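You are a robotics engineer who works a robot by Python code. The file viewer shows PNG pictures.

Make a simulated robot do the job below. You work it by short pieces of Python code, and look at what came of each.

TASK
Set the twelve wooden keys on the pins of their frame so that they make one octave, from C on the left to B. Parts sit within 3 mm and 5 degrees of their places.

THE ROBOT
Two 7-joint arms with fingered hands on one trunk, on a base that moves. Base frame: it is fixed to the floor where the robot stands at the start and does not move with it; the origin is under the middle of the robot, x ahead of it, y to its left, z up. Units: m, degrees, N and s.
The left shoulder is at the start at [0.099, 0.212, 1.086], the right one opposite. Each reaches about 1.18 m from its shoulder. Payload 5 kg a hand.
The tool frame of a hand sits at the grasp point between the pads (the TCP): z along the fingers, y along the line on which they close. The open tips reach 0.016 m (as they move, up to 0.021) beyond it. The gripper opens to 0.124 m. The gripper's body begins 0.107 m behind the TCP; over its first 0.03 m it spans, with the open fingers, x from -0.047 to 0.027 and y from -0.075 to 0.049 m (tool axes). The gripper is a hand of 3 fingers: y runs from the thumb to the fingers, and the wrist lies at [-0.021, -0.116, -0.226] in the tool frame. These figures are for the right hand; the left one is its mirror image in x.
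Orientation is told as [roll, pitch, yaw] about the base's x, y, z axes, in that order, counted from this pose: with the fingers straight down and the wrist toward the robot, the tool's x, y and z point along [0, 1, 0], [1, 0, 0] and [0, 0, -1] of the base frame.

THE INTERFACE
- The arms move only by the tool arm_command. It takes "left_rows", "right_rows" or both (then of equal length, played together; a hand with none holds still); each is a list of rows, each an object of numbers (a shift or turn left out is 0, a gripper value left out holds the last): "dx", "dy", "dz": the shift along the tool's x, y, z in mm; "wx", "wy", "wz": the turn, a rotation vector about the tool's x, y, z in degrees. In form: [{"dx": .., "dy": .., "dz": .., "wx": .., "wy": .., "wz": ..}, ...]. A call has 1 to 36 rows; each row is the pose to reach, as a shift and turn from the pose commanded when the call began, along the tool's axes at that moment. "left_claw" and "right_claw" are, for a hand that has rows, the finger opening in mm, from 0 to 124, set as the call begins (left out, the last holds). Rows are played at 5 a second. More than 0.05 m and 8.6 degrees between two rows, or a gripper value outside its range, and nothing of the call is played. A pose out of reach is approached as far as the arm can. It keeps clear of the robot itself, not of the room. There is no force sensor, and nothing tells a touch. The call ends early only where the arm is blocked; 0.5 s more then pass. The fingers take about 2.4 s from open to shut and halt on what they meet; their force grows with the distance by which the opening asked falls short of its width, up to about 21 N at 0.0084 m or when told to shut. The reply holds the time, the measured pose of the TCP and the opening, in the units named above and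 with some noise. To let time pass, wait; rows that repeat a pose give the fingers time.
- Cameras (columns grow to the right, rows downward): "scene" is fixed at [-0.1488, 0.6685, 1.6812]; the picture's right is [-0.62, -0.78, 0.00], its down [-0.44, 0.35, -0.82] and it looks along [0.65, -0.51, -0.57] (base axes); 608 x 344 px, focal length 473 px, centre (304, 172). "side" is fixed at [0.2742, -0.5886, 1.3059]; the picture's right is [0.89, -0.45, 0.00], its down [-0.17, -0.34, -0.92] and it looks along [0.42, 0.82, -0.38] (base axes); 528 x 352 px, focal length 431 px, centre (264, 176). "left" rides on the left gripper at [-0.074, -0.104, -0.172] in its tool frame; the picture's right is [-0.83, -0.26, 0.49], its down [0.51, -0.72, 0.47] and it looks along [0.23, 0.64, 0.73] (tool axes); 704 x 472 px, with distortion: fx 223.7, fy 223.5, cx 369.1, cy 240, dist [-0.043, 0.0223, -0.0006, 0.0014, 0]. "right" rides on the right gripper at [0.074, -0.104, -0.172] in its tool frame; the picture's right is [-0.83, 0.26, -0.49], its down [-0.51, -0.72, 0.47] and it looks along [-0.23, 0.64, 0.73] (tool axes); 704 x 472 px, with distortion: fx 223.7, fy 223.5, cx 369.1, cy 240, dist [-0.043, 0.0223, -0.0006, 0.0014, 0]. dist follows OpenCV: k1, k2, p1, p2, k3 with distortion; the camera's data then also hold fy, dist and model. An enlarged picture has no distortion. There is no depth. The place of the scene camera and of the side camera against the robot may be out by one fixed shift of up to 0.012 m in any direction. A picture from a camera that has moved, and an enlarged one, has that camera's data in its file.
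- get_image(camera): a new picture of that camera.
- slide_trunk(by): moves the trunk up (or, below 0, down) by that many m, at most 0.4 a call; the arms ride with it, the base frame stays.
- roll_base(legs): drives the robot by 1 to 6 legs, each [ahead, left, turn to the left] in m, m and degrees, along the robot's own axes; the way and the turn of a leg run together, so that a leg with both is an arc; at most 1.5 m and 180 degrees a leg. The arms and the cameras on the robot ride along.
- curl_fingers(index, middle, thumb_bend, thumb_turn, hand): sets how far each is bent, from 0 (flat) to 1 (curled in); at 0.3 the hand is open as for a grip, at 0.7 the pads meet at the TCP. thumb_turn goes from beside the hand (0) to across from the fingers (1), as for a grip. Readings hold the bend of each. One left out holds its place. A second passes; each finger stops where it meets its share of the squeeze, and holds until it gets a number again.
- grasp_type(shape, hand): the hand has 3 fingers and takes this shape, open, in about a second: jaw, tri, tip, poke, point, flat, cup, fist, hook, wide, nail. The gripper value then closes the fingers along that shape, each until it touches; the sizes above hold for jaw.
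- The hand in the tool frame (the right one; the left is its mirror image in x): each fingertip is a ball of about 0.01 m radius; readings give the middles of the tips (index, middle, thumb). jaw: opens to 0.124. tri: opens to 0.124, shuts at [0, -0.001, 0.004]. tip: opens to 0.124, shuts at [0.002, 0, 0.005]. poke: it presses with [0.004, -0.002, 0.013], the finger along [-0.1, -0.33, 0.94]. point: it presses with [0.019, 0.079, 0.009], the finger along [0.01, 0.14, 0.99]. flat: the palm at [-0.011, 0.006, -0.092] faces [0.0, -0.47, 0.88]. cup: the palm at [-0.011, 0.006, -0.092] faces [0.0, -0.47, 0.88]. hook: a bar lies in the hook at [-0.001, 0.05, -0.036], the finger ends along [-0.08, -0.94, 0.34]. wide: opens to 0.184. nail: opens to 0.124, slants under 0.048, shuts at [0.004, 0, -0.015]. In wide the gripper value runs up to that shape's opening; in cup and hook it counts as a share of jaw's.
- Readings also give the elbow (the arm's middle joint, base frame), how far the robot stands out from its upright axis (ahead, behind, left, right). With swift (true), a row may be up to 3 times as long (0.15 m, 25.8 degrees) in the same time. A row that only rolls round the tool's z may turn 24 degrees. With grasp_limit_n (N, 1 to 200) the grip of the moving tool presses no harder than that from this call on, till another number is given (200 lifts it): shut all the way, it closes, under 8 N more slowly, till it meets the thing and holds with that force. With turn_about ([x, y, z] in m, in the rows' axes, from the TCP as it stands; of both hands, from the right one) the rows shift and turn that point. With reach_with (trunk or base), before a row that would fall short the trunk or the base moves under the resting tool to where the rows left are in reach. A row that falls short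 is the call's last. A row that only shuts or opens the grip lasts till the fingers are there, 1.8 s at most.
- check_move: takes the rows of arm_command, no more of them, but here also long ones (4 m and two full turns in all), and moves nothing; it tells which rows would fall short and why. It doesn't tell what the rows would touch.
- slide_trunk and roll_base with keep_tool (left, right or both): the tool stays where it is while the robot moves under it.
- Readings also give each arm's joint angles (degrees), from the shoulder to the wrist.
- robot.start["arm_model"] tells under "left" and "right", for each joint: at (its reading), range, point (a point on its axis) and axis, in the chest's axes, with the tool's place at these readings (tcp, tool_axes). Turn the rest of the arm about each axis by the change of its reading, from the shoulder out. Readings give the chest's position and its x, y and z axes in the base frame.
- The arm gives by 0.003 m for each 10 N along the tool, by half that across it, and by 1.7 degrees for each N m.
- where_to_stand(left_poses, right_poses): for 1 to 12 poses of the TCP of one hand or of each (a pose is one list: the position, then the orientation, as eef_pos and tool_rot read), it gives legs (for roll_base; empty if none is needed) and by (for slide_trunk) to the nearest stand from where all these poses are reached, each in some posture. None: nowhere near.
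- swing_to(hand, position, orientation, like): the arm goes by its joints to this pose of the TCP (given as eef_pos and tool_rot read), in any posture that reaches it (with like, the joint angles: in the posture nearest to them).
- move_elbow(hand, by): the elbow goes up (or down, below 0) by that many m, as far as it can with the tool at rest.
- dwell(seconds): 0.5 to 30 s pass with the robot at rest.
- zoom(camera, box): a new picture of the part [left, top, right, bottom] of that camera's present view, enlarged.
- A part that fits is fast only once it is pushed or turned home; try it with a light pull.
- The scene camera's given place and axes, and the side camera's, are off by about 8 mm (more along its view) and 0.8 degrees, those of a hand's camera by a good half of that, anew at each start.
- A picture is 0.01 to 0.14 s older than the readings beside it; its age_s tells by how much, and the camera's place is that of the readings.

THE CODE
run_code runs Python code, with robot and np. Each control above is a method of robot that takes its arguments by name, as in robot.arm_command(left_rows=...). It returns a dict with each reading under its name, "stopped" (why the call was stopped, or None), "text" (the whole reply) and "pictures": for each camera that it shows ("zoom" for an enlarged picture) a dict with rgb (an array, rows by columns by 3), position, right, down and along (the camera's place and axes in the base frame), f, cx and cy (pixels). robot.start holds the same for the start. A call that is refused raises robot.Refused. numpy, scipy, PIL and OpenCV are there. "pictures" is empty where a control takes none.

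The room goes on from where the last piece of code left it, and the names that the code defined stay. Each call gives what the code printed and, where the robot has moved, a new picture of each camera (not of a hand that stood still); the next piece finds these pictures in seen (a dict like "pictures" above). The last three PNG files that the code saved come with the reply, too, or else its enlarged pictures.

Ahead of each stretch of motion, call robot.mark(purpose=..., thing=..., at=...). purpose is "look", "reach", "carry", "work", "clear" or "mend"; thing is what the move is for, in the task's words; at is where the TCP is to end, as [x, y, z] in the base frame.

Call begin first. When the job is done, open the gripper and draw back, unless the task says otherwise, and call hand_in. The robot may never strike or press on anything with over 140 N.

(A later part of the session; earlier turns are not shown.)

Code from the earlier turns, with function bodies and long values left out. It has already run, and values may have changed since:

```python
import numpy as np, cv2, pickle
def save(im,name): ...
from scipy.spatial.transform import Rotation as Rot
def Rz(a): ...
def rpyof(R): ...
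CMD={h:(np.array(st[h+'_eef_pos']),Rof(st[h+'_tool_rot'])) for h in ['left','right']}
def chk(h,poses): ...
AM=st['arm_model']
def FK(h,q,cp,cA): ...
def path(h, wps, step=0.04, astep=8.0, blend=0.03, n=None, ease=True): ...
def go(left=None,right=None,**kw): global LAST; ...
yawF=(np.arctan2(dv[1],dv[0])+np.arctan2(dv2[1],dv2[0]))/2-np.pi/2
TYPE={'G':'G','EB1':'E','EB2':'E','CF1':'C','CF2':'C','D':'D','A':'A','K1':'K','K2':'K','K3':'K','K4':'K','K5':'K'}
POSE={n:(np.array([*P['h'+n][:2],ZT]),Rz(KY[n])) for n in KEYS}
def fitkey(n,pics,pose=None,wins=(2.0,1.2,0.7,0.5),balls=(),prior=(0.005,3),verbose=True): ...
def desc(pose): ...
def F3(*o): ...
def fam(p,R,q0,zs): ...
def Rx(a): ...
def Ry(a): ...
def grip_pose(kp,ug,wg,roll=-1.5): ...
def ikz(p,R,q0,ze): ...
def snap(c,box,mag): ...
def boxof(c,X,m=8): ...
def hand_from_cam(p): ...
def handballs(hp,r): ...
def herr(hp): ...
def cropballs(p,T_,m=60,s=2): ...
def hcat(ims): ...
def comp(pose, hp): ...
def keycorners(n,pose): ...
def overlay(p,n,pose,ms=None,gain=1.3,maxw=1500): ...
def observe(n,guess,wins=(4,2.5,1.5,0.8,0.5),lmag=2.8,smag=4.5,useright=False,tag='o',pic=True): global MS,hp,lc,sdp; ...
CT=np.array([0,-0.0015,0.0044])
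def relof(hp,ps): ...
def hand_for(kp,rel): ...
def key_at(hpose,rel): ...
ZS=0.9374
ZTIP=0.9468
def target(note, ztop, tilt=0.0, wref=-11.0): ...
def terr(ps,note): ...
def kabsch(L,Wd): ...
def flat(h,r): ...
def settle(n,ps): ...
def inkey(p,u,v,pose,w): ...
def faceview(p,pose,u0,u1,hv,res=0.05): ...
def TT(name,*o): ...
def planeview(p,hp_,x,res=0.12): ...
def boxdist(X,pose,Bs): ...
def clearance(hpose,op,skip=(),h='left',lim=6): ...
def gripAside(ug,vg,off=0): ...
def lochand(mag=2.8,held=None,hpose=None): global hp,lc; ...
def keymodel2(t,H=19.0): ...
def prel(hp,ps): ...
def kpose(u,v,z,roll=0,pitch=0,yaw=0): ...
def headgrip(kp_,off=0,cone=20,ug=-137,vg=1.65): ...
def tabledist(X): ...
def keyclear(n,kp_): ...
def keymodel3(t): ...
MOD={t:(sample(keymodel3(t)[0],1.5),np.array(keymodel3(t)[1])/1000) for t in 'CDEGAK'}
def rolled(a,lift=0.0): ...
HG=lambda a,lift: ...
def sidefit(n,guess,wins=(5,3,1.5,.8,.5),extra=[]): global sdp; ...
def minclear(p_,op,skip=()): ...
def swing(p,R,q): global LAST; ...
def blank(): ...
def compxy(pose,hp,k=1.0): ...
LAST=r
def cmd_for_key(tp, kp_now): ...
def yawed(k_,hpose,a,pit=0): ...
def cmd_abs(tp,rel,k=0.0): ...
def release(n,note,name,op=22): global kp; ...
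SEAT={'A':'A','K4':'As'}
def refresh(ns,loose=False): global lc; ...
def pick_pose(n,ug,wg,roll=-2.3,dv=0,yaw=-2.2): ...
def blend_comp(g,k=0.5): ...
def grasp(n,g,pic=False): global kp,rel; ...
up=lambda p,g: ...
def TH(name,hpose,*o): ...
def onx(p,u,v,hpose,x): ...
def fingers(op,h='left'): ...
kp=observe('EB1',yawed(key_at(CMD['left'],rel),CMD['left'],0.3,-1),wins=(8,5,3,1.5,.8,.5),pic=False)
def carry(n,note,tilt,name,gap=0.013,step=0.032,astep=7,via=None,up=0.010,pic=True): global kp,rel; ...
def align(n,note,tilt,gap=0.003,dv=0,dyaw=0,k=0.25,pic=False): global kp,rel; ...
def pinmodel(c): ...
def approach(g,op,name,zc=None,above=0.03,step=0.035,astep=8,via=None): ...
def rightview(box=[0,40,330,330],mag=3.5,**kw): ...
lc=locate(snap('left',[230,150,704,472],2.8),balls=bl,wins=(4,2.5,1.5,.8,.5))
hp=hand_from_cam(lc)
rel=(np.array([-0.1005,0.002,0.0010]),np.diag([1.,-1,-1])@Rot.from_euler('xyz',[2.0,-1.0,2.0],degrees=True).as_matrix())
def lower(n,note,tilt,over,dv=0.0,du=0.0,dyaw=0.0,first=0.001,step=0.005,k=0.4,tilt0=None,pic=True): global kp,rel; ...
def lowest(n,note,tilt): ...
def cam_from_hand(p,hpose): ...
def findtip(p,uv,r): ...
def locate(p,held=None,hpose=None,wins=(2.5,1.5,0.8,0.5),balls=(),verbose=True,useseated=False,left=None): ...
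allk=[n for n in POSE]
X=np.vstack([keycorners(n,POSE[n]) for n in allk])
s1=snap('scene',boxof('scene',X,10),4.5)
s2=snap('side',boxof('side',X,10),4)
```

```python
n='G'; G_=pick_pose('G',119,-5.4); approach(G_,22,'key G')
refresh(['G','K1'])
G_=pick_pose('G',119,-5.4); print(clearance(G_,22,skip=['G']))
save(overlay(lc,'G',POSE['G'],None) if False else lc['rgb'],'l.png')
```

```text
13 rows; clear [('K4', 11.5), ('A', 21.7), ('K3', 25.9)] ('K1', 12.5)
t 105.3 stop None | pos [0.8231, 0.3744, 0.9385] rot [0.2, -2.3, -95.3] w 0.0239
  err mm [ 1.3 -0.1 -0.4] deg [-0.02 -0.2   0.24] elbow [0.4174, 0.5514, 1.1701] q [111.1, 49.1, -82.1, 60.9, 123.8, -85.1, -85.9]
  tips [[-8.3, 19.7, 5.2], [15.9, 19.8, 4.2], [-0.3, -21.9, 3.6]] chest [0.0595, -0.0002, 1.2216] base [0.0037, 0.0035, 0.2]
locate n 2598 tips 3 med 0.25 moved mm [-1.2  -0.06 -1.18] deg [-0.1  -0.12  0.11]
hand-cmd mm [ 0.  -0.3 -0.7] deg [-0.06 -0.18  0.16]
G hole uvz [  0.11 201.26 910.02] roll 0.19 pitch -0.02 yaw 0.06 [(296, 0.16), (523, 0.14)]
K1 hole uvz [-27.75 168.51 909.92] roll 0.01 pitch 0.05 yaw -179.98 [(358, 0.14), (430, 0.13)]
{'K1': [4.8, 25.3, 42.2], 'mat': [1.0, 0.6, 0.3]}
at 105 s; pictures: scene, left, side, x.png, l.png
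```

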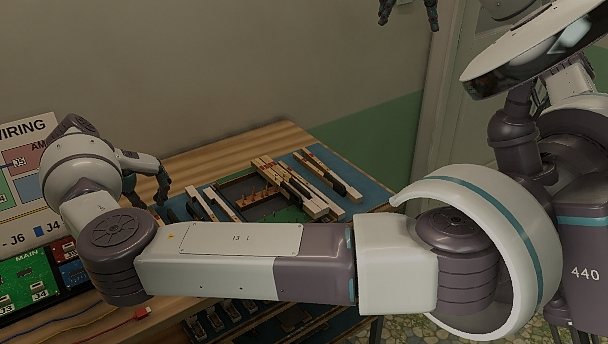

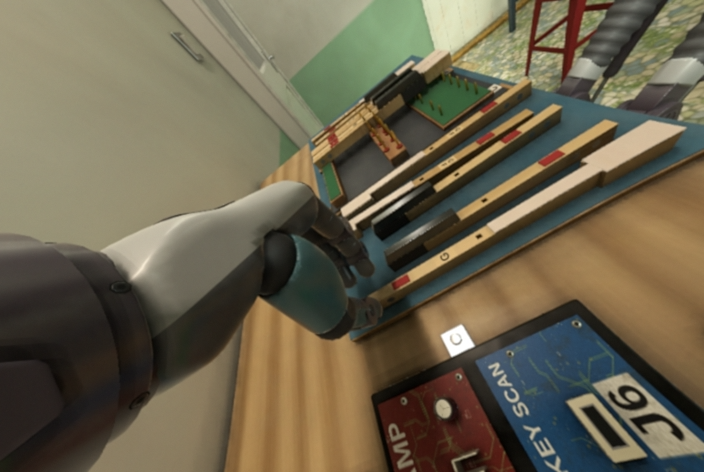

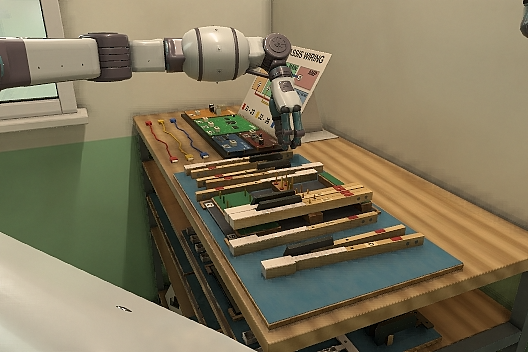

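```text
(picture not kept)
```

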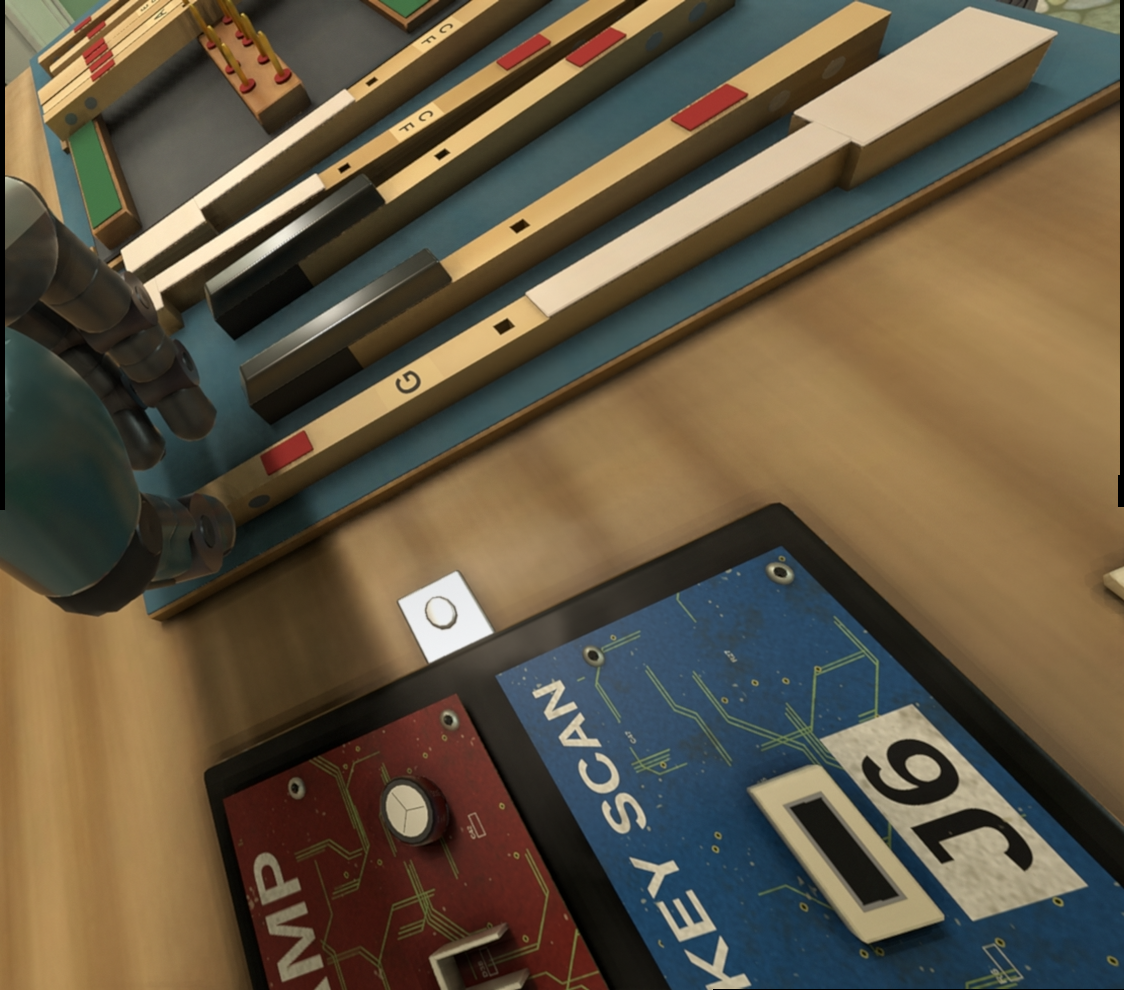

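```python
G_=pick_pose('G',118,-5.4); print(clearance(G_,22,skip=['G']))
grasp('G',G_)
```

```text
{'K1': [3.8, 24.3, 41.7], 'mat': [1.0, 0.6, 0.3]}
t 106.6 stop None | pos [0.8213, 0.3746, 0.9105] rot [0.3, -2.4, -95.3] w 0.0239
  err mm [ 0.4 -0.2  1.2] deg [-0.1  -0.4   0.24] elbow [0.4166, 0.55, 1.1559] q [108.7, 48.9, -81.5, 60.6, 123.1, -83.7, -87.2]
  tips [[-8.3, 19.7, 5.2], [15.9, 19.8, 4.2], [-0.3, -21.9, 3.6]] chest [0.0592, -0.0002, 1.2216] base [0.0037, 0.0035, 0.2]
t 108.0 stop None | pos [0.8212, 0.3747, 0.9101] rot [0.3, -2.4, -95.3] w 0.0099
  err mm [ 0.3 -0.1  0.8] deg [-0.1  -0.4   0.24] elbow [0.4166, 0.55, 1.1559] q [108.7, 48.9, -81.5, 60.6, 123.1, -83.7, -87.2]
  tips [[-7.5, 11.6, 5.0], [15.4, 11.8, 4.1], [0.3, -15.1, 2.5]] chest [0.0594, -0.0002, 1.2216] base [0.0037, 0.0035, 0.2]
locate n 1357 tips 0 med 0.24 moved mm [-1.53 -0.06 -0.2 ] deg [-0.1  -0.24  0.3 ]
hand-cmd mm [-0.32 -0.24 -0.03] deg [ 0.02 -0.29  0.23]
G n/med px [(452, 0.21), (230, 0.14)]
  KEY hole uvz [  0.19 201.2  910.28] roll 1.28 pitch -0.03 yaw 0.25
  in hand [-117.49    2.7    -1.29] [3.58 0.05 2.22]
  tips in key [[109.6, -13.5, -5.4], [132.4, -14.6, -4.4], [118.4, 13.0, -4.5]]
at 108 s; pictures: scene, left, side, x.png
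```

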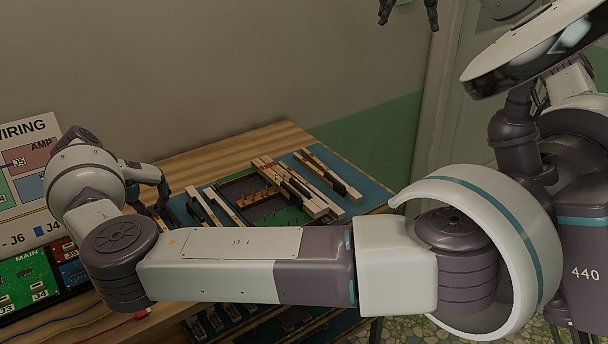

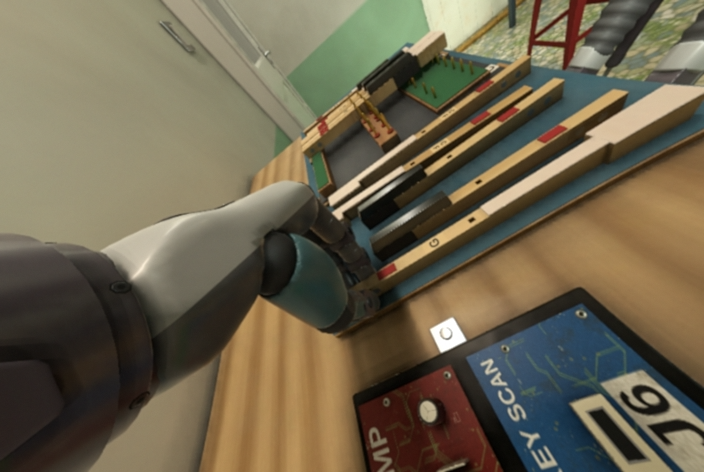

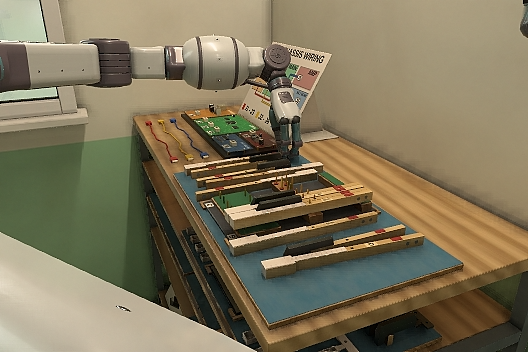

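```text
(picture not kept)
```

```python
def carry(n,note,tilt,name,gap=0.013,step=0.032,astep=7,via=None,up=0.010,pic=True,dv=0.0,dry=False):
    global kp,rel
    p_,R_=target(note,ZTIP+0.019+gap,tilt); hov=cmd_abs((p_+Rz(yawF)@[0,dv/1000,0],R_),rel); c0=CMD['left']
    Rm=c0[1]@Rot.from_rotvec(0.15*Rot.from_matrix(c0[1].T@hov[1]).as_rotvec()).as_matrix()
    zt=hov[0][2]+up
    wps=via or [(np.array([*c0[0][:2],zt-0.005]),Rm)]
    pl=path('left',wps+[(np.array([*hov[0][:2],zt]),hov[1]),hov],step=step,astep=astep,blend=0.03)
    kc=[keyclear(n,key_at(p_,rel)) for p_ in pl]; print(len(pl),kc)
    if dry: return pl
    if min(x[1] for x in kc[2:])<2.5: print('NOT MOVED'); return
    robot.mark(purpose='carry',thing=name,at=hand_for(target(note,ZS+0.01,tilt),rel)[0].round(4).tolist())
    for i in range(0,len(pl),36): go(left=pl[i:i+36])
    kp=observe(n,key_at(CMD['left'],rel),wins=(6,4,2.5,1.5,.8,.5),pic=pic); terr(kp,note); rel=relof(hp,kp)
carry('G','G',0.3,'key G',gap=0.014,dv=3)
```

```text
14 [('mat', 11.0), ('K1', 20.9), ('K1', 35.7), ('K1', 43.4), ('K2', 46.2), ('K2', 44.6), ('K2', 50.8), ('pins', 48.5), ('pins', 25.8), ('pins', 23.2), ('pins', 23.5), ('pins', 23.8), ('K3', 19.1), ('K3', 10.4)]
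t 111.3 stop None | pos [0.8042, 0.0777, 0.9797] rot [0.5, -3.8, -95.7] w 0.0099
  err mm [ 1.2 -0.8  0.4] deg [-0.12 -0.04 -0.19] elbow [0.4788, 0.4723, 1.1808] q [114.6, 36.9, -84.1, 78.6, 120.0, -69.1, -60.2]
  tips [[-8.1, 11.8, 3.9], [15.4, 11.8, 4.1], [0.3, -15.1, 2.5]] chest [0.0599, 0.0006, 1.2204] base [0.0037, 0.0036, 0.2]
locate n 1829 tips 14 med 0.2 moved mm [-0.11 -0.09  0.19] deg [ 0.03 -0.03  0.  ]
hand-cmd mm [ 0.12 -0.22  0.01] deg [-0.05 -0.09 -0.17]
G n/med px [(262, 1.1), (315, 1.02)]
  KEY hole uvz [ -0.23 -94.83 978.04] roll -8.21 pitch -0.02 yaw 0.71
  in hand [-117.71    2.59    0.38] [-4.45  0.32  3.05]
  tips in key [[109.0, -14.8, -4.1], [132.4, -16.0, -4.2], [118.8, 11.5, -0.6]]
  hole bottom-pin [-0.18  0.08 12.34] hole top-pin [-0.22  2.79 31.15] front slot-pin [-0.15 -1.56 33.69] over seat 40.64
at 111 s; pictures: scene, left, side, o_l.png, o_s.png
```

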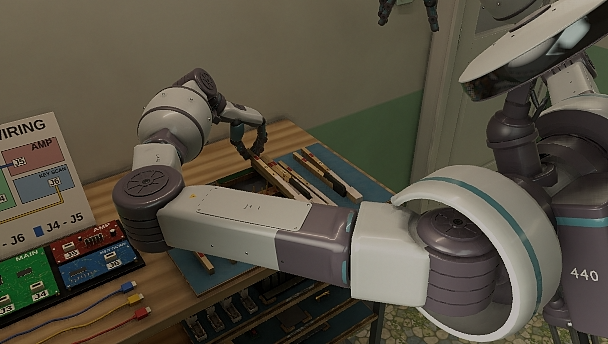

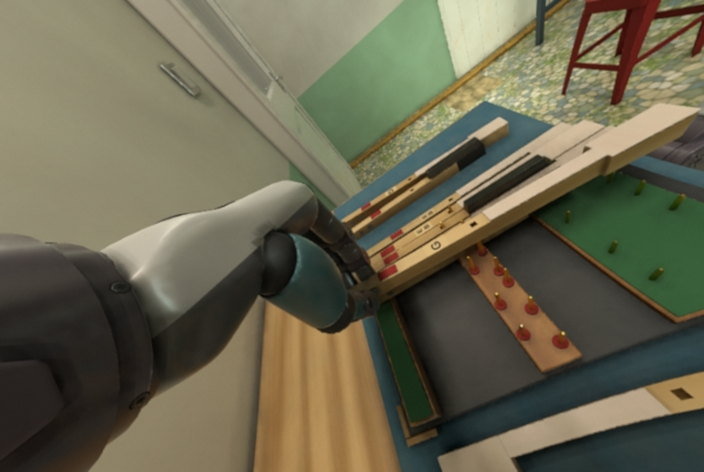

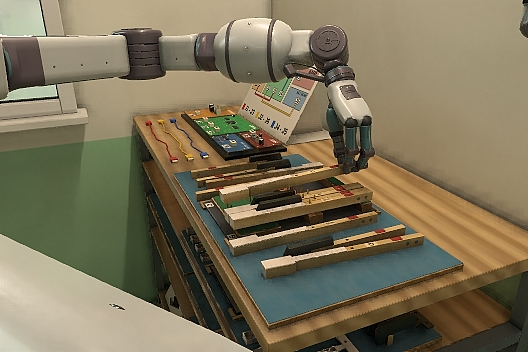

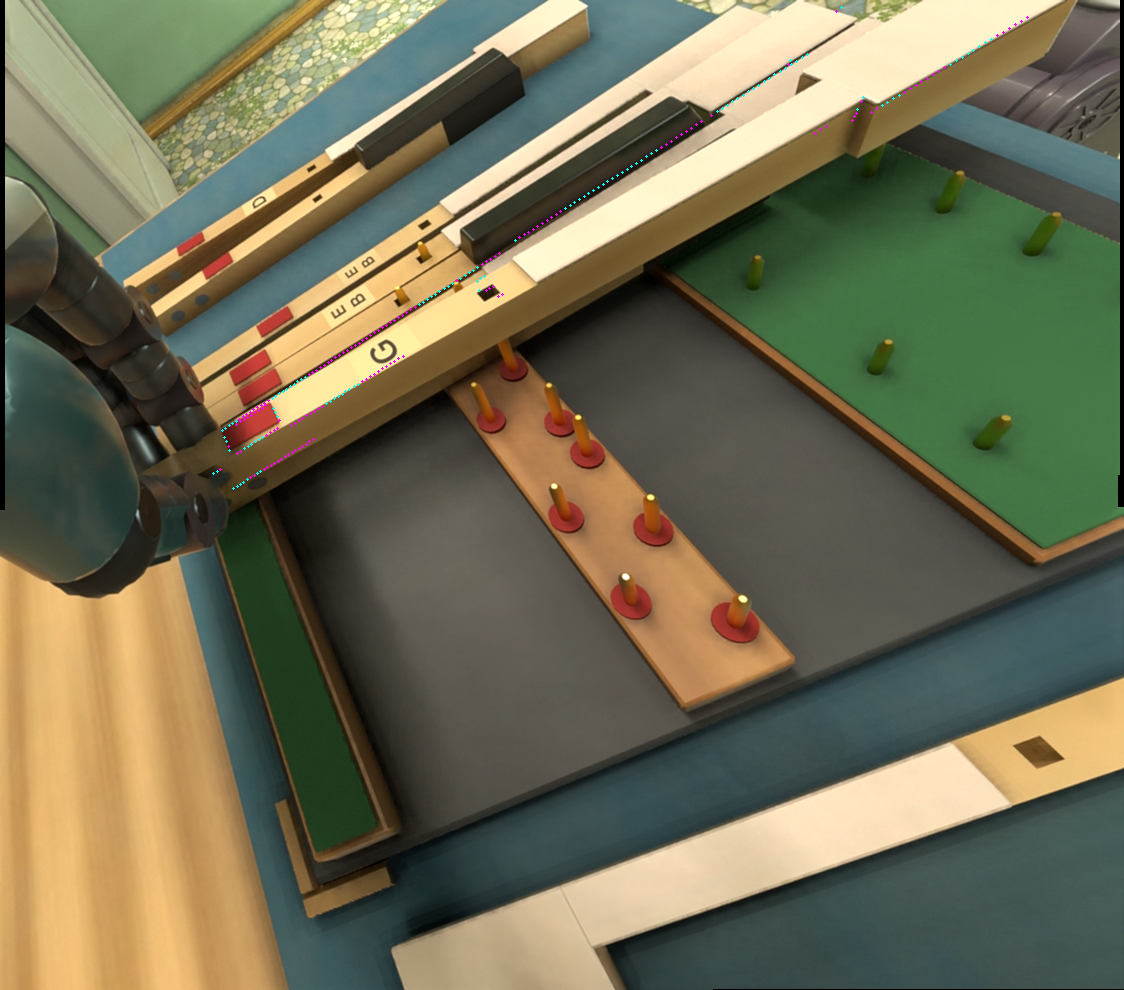

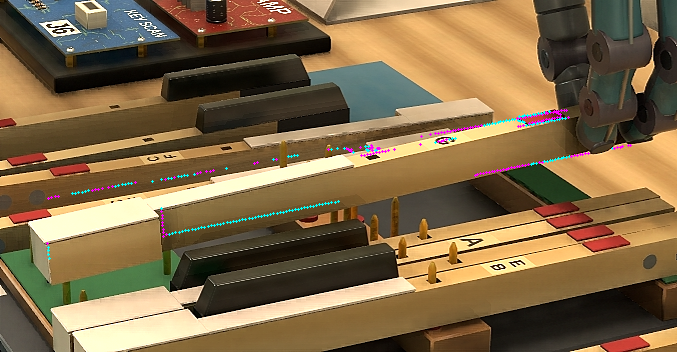

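```python
rel0=(np.array([-117.49,2.7,-1.29])/1000,np.diag([1.,-1,-1])@Rot.from_euler('xyz',[3.58,0.05,2.22],degrees=True).as_matrix())
def drooped(k_,a,ug,yaw=0):
    c=k_[0]+k_[1]@np.array([ug/1000,0,-0.005]); R=k_[1]@Rz(np.radians(yaw))@Ry(-a); return c-R@np.array([ug/1000,0,-0.005]),R
def bestfit(n,k0,ug,ds=(0,1,2,3,4,5),ys=(0,)):
    bl=handballs(hp,LAST); out=[]
    for a in ds:
      for y in ys:
        ps,ms,es=fitkey(n,[lc,sdp],pose=drooped(k0,a,ug,y),wins=(4,2.5,1.5,.8,.5),balls=bl,verbose=False)
        sc=sum((np.abs(e)<0.5).sum() for e in es); out.append((sc,a,ps,ms)); print(a,y,sc,desc(ps))
    return max(out,key=lambda x:x[0])
b_=bestfit('G',key_at(hp,rel0),118)
kp=observe('G',b_[2],wins=(1.5,.8,.5)); terr(kp,'G'); rel=relof(hp,kp)
```

```text
0 0 210 hole uvz [  0.07 -94.61 977.55] roll 3.34 pitch -0.45 yaw -0.07
1 0 807 hole uvz [  0.22 -94.12 973.86] roll -0.80 pitch -2.96 yaw -0.50
2 0 806 hole uvz [  0.22 -94.12 973.86] roll -0.80 pitch -2.96 yaw -0.50
3 0 807 hole uvz [  0.22 -94.12 973.86] roll -0.80 pitch -2.96 yaw -0.50
4 0 806 hole uvz [  0.21 -94.12 973.86] roll -0.80 pitch -2.96 yaw -0.50
5 0 351 hole uvz [  0.05 -96.02 970.95] roll -0.34 pitch -5.17 yaw 0.87
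locate n 1848 tips 15 med 0.19 moved mm [-0.11 -0.08  0.18] deg [ 0.03 -0.03  0.  ]
hand-cmd mm [ 0.12 -0.22  0.01] deg [-0.05 -0.09 -0.17]
G n/med px [(466, 0.13), (487, 0.09)]
  KEY hole uvz [  0.21 -94.13 973.85] roll -0.80 pitch -2.96 yaw -0.49
  in hand [-117.34    1.59    4.51] [ 2.95 -2.54  1.66]
  tips in key [[108.8, -13.6, -3.5], [132.3, -14.3, -4.7], [118.0, 13.1, -3.9]]
  hole bottom-pin [1.2  3.22 7.99] hole top-pin [ 0.22  3.5  26.96] front slot-pin [ 1.37  4.36 22.32] over seat 36.45
at 111 s; pictures: o_l.png, o_s.png
```

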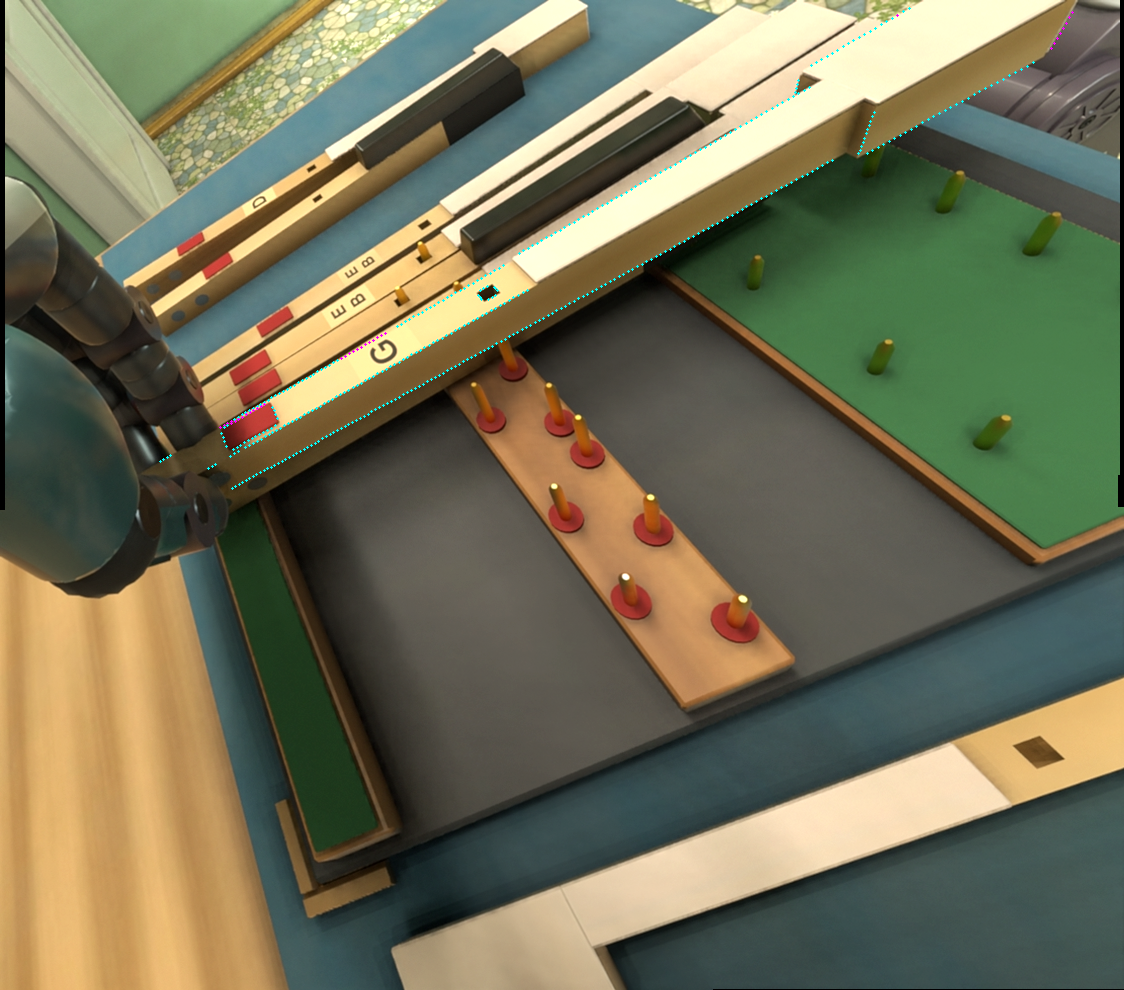

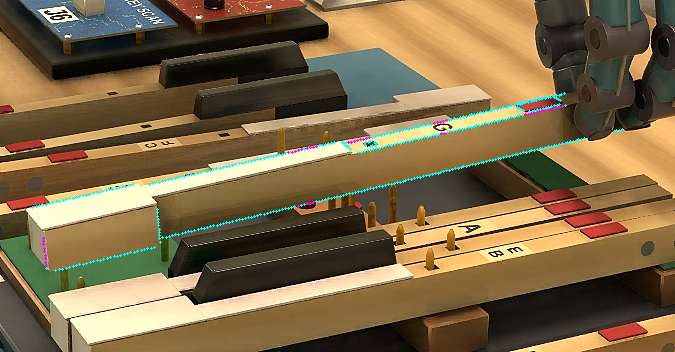

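```python
align('G','G',3.0,dv=0.15,dyaw=-0.05); ov=lowest('G','G',3.8)
```

```text
t 112.5 stop None | pos [0.801, 0.0742, 0.9753] rot [0.5, -3.1, -95.2] w 0.0097
  err mm [-0.8 -1.6  0.9] deg [-0.09  0.01 -0.1 ] elbow [0.4817, 0.4672, 1.1789] q [114.6, 36.8, -84.4, 79.1, 119.1, -68.6, -59.2]
  tips [[-8.1, 11.8, 3.9], [15.4, 11.8, 4.1], [0.3, -15.1, 2.5]] chest [0.0597, 0.0001, 1.2204] base [0.0037, 0.0035, 0.2]
locate n 1828 tips 15 med 0.2 moved mm [-0.15 -0.06  0.18] deg [ 0.02 -0.04  0.01]
hand-cmd mm [-0.52 -0.46  0.77] deg [-0.02 -0.01 -0.1 ]
G n/med px [(468, 0.13), (426, 0.09)]
  KEY hole uvz [ -1.39 -98.79 969.48] roll 0.07 pitch -3.02 yaw 0.24
  in hand [-117.31    2.32    4.72] [ 3.11 -2.62  1.94]
  tips in key [[108.8, -13.4, -3.4], [132.2, -14.3, -4.7], [118.1, 13.2, -3.9]]
  hole bottom-pin [-0.38 -1.15  3.62] hole top-pin [-1.38 -1.17 22.6 ] front slot-pin [-0.19 -1.71 17.79] over seat 32.08
lowest 10.75 front pin engaged 5.4
at 113 s; pictures: scene, left, side, x.png
```

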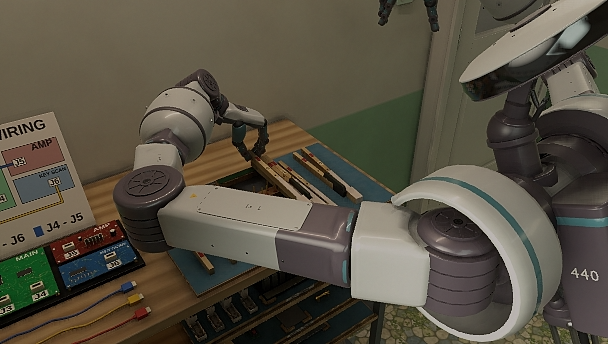

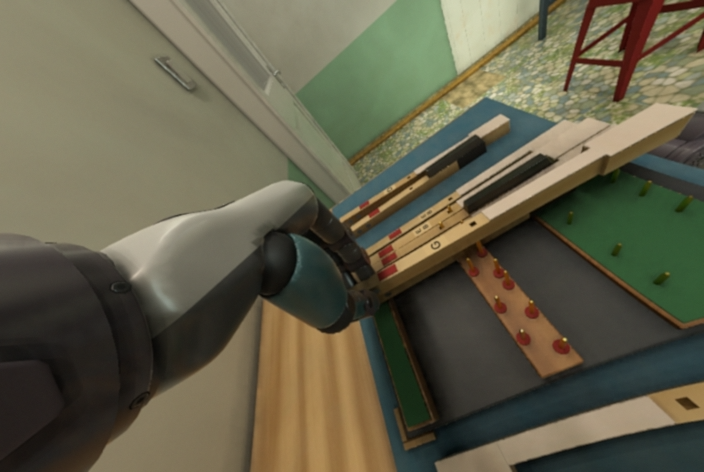

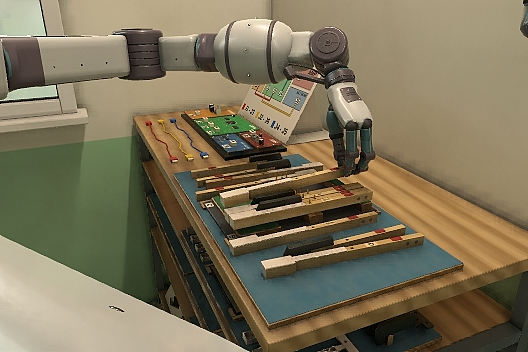

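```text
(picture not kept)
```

```python
lower('G','G',3.8,ov-0.3,dv=0.15,dyaw=-0.08,tilt0=3.0,k=0.45)
```

```text
t 114.3 stop None | pos [0.8013, 0.0755, 0.9548] rot [1.1, -2.9, -95.5] w 0.0097
  err mm [-0.8 -0.6  0.1] deg [ 0.24  0.14 -0.03] elbow [0.4816, 0.4722, 1.1758] q [114.4, 37.1, -85.7, 79.5, 119.0, -67.1, -60.4]
  tips [[-8.1, 11.8, 3.9], [15.4, 11.8, 4.1], [0.3, -15.1, 2.5]] chest [0.0612, 0.0007, 1.2171] base [0.0038, 0.0035, 0.2]
locate n 1658 tips 14 med 0.2 moved mm [-0.18 -0.21  0.33] deg [ 0.08 -0.06  0.01]
hand-cmd mm [-0.33  0.09  0.59] deg [ 0.36  0.09 -0.1 ]
G n/med px [(466, 0.19), (299, 0.11)]
  KEY hole uvz [ -0.93 -97.27 948.33] roll 0.75 pitch -3.71 yaw -0.04
  in hand [-117.33    2.37    4.78] [ 3.57 -2.67  2.02]
  tips in key [[108.7, -13.5, -3.4], [132.2, -14.4, -4.6], [118.1, 13.1, -4.0]]
  hole bottom-pin [  0.31   0.6  -17.52] hole top-pin [-0.92  0.35  1.44] front slot-pin [ 0.59  0.69 -4.96] over seat 10.93
  finger clearance {'K3': [-0.1, 0.1, 13.1], 'A': [1.2, 3.5, 24.9]}
at 114 s; pictures: scene, left, side, o_l.png, o_s.png
```

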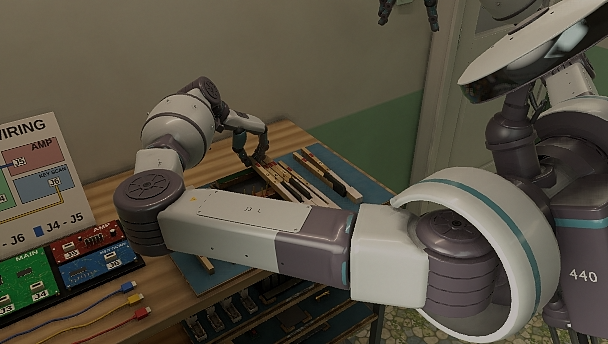

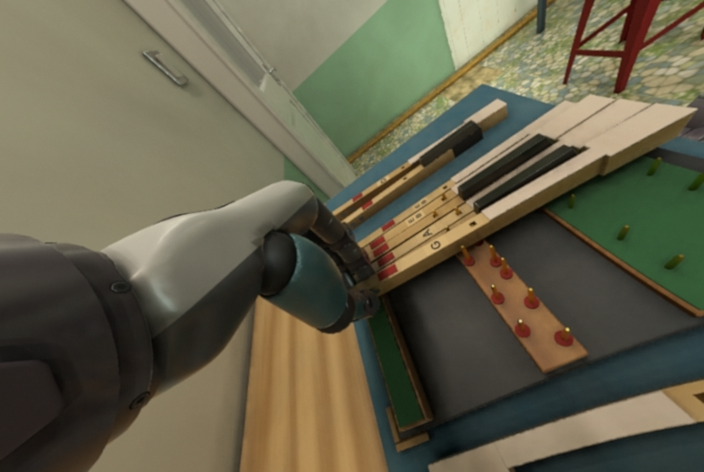

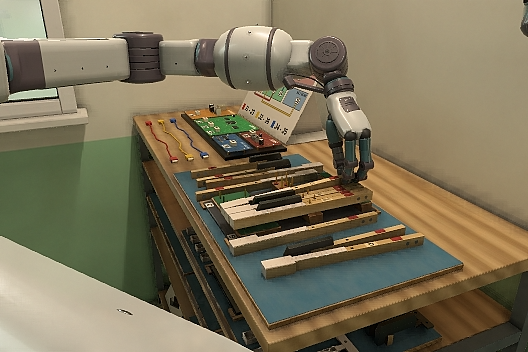

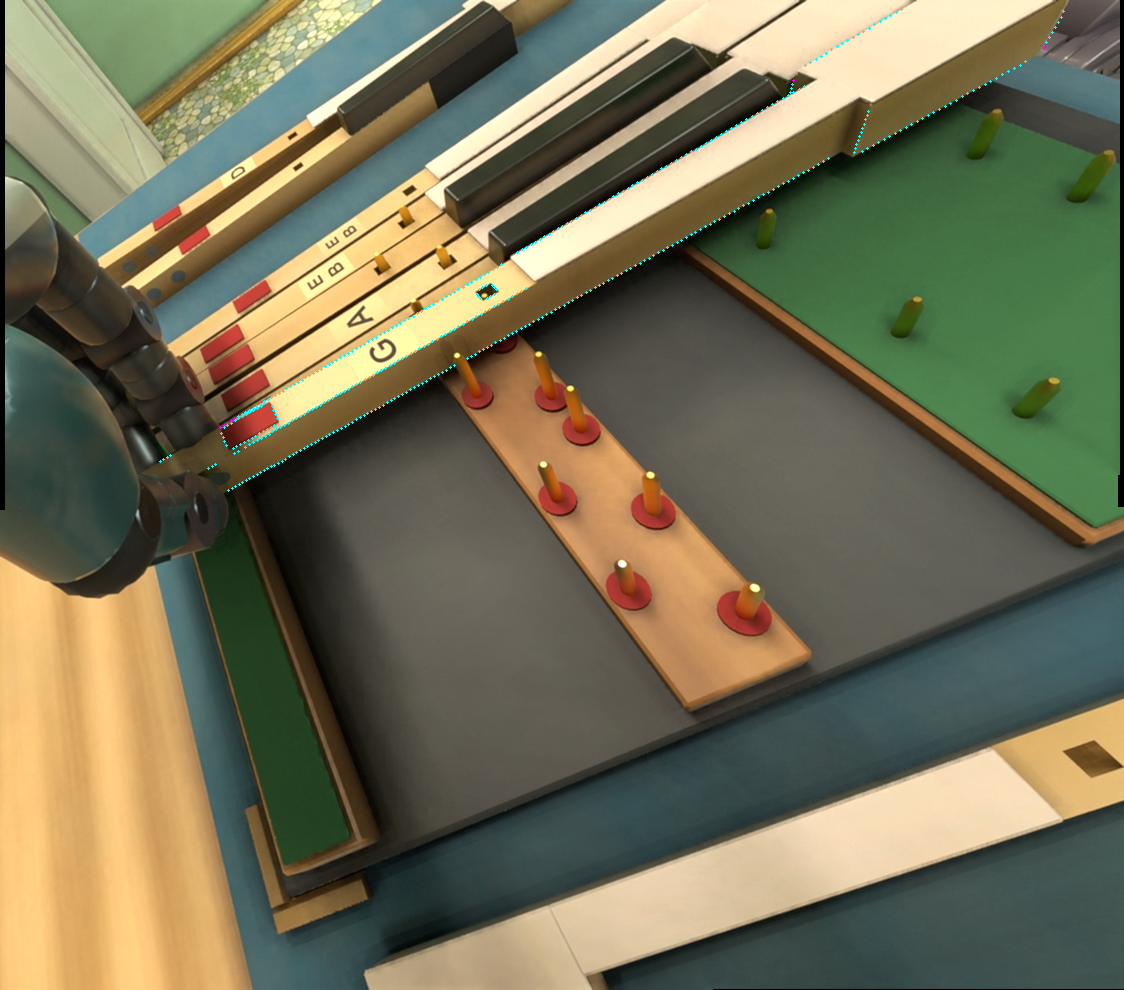

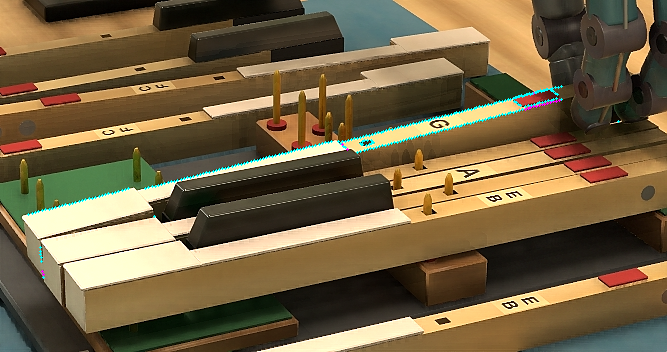

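```python
release('G','G','key G'); SEAT['G']='G'; refresh(['K3','A','K4','EB1'])
```

```text
t 115.5 stop None | pos [0.801, 0.0755, 0.9548] rot [1.1, -2.9, -95.4] w 0.0231
  err mm [-1.1 -0.6  0.1] deg [0.24 0.15 0.07] elbow [0.4816, 0.4722, 1.1758] q [114.4, 37.0, -85.6, 79.4, 119.0, -67.1, -60.4]
  tips [[-7.9, 19.6, 5.0], [16.0, 19.6, 4.0], [0.4, -21.4, 3.1]] chest [0.0608, 0.0006, 1.2172] base [0.0037, 0.0035, 0.2]
locate n 1668 tips 15 med 0.2 moved mm [-0.14 -0.21  0.37] deg [ 0.08 -0.06 -0.  ]
hand-cmd mm [-0.64  0.17  0.64] deg [ 0.33  0.17 -0.11]
G n/med px [(485, 0.19), (233, 0.29)]
  KEY hole uvz [  0.79 -97.91 937.78] roll 0.53 pitch -0.05 yaw 0.15
  in hand [-115.46    2.47   15.6 ] [3.38 0.89 2.39]
  tips in key [[106.6, -20.8, 13.5], [130.4, -21.8, 14.9], [116.5, 19.8, 13.2]]
  hole bottom-pin [  0.82  -0.11 -28.11] hole top-pin [ 0.8  -0.29 -9.11] front slot-pin [ 0.82 -0.46 -7.06] over seat 0.38
K3 hole uvz [  18.8  -110.55  938.02] roll 1.49 pitch -0.05 yaw 0.10 [(194, 0.29), (218, 0.17)]
A hole uvz [  -0.2  -124.13  937.74] roll -0.80 pitch 0.00 yaw -0.01 [(276, 0.11), (268, 0.17)]
K4 hole uvz [  18.85 -138.53  937.46] roll 1.71 pitch -0.04 yaw -0.47 [(240, 0.36), (185, 0.32)]
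EB1 hole uvz [   0.9  -151.6   937.74] roll -0.27 pitch -0.04 yaw -0.14 [(544, 0.1), (254, 0.2)]
at 116 s; pictures: scene, left, side, o_l.png, o_s.png
```

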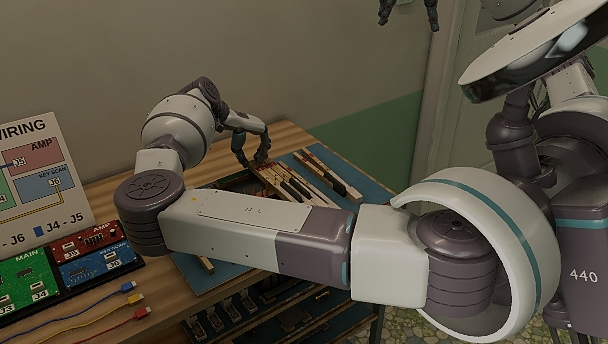

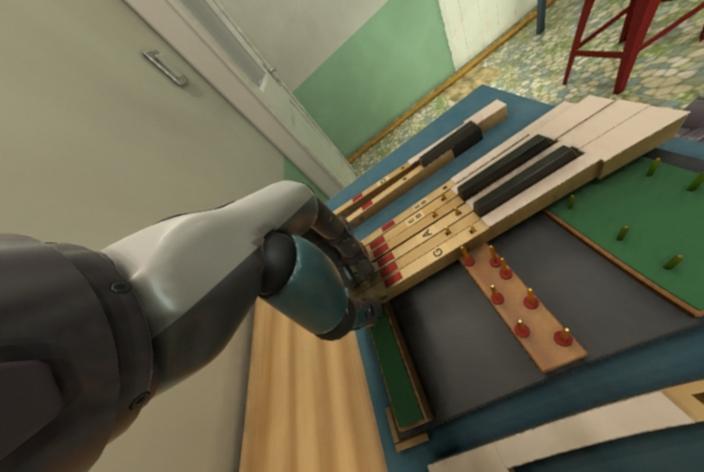

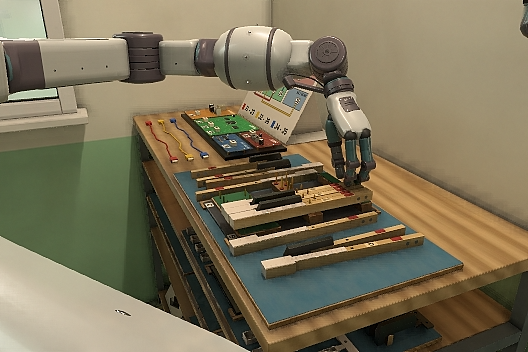

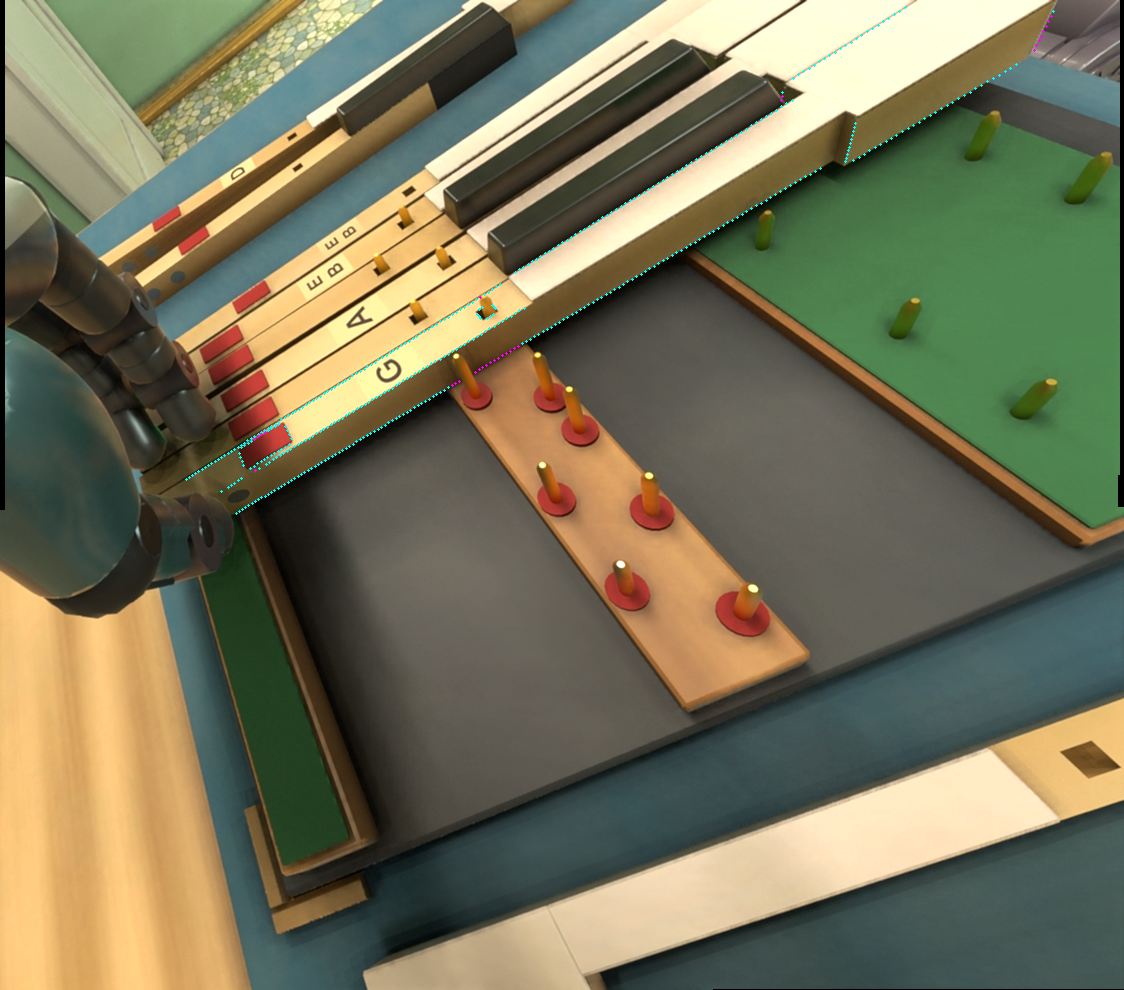

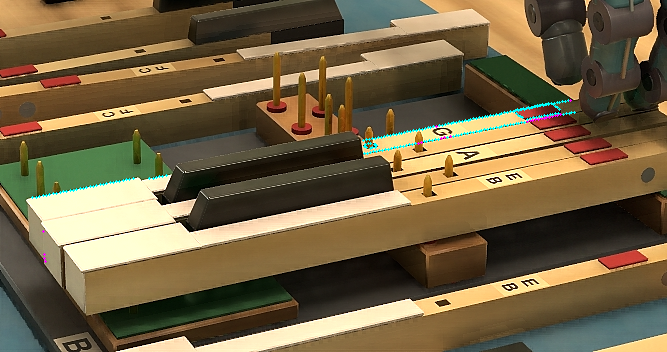

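```python
for ug in (25,35,45,60,80,100):
    G_=pick_pose('K1',ug,-5.4); print(ug,clearance(G_,22,skip=['K1']))
print([ (j['range']) for j in robot.start['arm_model']['left']['joints']] if 'joints' in robot.start['arm_model']['left'] else robot.start['arm_model']['left'].keys())
```

```text
25 {'mat': [1.0, 0.6, 0.3]}
35 {'mat': [1.0, 0.6, 0.3]}
45 {'mat': [1.0, 0.6, 0.3]}
60 {'mat': [1.0, 0.6, 0.3]}
80 {'mat': [1.0, 0.6, 0.3]}
100 {'mat': [1.0, 0.6, 0.3]}
dict_keys(['at', 'range', 'point', 'axis', 'slides', 'tcp', 'tool_axes'])
at 116 s; pictures: none, as the robot has not moved
```

```python
print(np.array(AM['left']['range']).T)
G_=pick_pose('K1',82,-5.4); print(G_[0],rpyof(G_[1]))
c0=CMD['left']
def yawed(R,a): return Rz(np.radians(a))@R
def plan_turn(g,op,above=0.03,zc=0.985,step=0.035,astep=8.3,sign=+1):
    c0=CMD['left']; pre=(g[0]+[0,0,above],g[1])
    y0=rpyof(c0[1])[2]; y1=rpyof(g[1])[2]; d=(y1-y0)%360 if sign>0 else -((y0-y1)%360)
    wps=[(np.array([*c0[0][:2],zc]),yawed(c0[1],0.06*d)),(np.array([*((c0[0]+g[0])/2)[:2],zc+0.005]),yawed(c0[1],0.5*d)),(np.array([*g[0][:2],zc-0.015]),yawed(g[1],-0.04*d)),pre]
    return path('left',wps,step=step,astep=astep,blend=0.03)
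pl=plan_turn(G_,22); print(len(pl),[minclear(p_,22) for p_ in pl])
print(chk('left',pl)['text'])
cp=np.array(LAST['chest position']); cA=np.array(LAST['chest axes']); q=np.array(LAST['left_joint angles'])
for p_ in pl[::3]+[G_]:
    q=ikz(p_[0],p_[1],q,1.17); a,B,pts=FK('left',q,cp,cA); print(q.round(0),(np.linalg.norm(a-p_[0])*1000).round(1),pts[3].round(3))
```

```text
[[ -66.  -23. -147.    2. -164. -115. -172.]
 [ 170.  147.  147.  144.  164.  115.  172.]]
[0.5918 0.3578 0.9089] [ 0.     -2.3    84.4857]
24 [('A', 8.1), ('K3', 22.7), ('K3', 30.2), ('K3', 30.8), ('G', 31.7), ('G', 36.4), ('pins', 30.1), ('pins', 23.3), ('pins', 25.5), ('pins', 24.8), ('pins', 32.2), ('pins', 40.4), ('pins', 46.5), ('K2', 51.4), ('K2', 49.4), ('K2', 48.2), ('K2', 49.0), ('CF1', 50.2), ('K2', 48.3), ('K2', 46.4), ('K1', 45.0), ('K1', 42.8), ('K1', 26.8), ('K1', 17.4)]
every row is in reach
left fingertips at the last pose, as now bent (base frame): [[0.602, 0.377, 0.935], [0.578, 0.379, 0.936], [0.59, 0.336, 0.935]]
[114.  38. -84.  81. 117. -66. -56.] 0.0 [0.476 0.477 1.17 ]
[113.  46. -80.  94. 101. -58. -27.] 0.0 [0.435 0.531 1.17 ]
[111.  54. -80. 109.  80. -55.   9.] 0.0 [0.383 0.581 1.17 ]
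[110.  60. -79. 119.  61. -65.  42.] 0.0 [0.346 0.608 1.17 ]
[109.  62. -78. 126.  50. -80.  68.] 0.0 [0.329 0.62  1.17 ]
[109.  63. -79. 130.  47. -97.  90.] 0.0 [0.326 0.622 1.17 ]
[ 110.   63.  -80.  130.   51. -111.  111.] 0.0 [0.327 0.621 1.17 ]
[ 126.   63. -101.  128.   64. -115.  137.] 0.0 [0.326 0.623 1.23 ]
[ 119.   61. -100.  125.   63. -115.  146.] 0.0 [0.339 0.615 1.199]
at 116 s; pictures: scene, side
```

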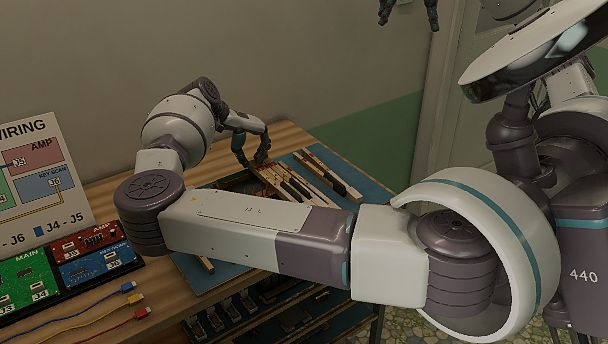

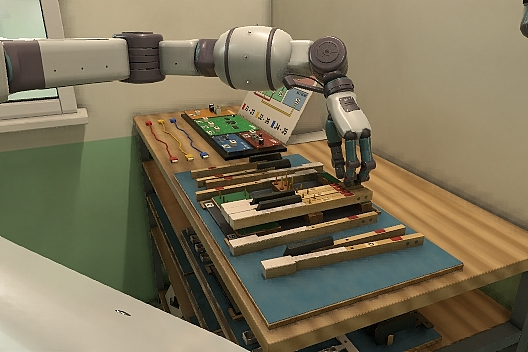

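```python
robot.mark(purpose='reach',thing='black key for F sharp',at=G_[0].round(4).tolist())
go(left=pl,left_claw=22); LBOX=[240,120,704,472]; lochand(); save(lc['rgb'],'l.png')
```

```text
t 120.9 stop None | pos [0.5906, 0.3577, 0.9393] rot [0.1, -2.2, 84.4] w 0.024
  err mm [-1.2 -0.1  0.4] deg [-0.09  0.11 -0.08] elbow [0.3404, 0.612, 1.2541] q [131.8, 60.1, -111.6, 125.8, 68.4, -111.5, 147.3]
  tips [[-8.6, 19.7, 5.5], [16.0, 22.0, 4.3], [0.4, -21.4, 3.1]] chest [0.0595, 0.0008, 1.22] base [0.0037, 0.0035, 0.2]
locate n 1403 tips 0 med 0.25 moved mm [ 0.31  1.69 -0.02] deg [-0.1   0.22  0.  ]
hand-cmd mm [-0.17  1.65  0.44] deg [ 0.02  0.17 -0.07]
at 121 s; pictures: scene, left, side, l.png
```

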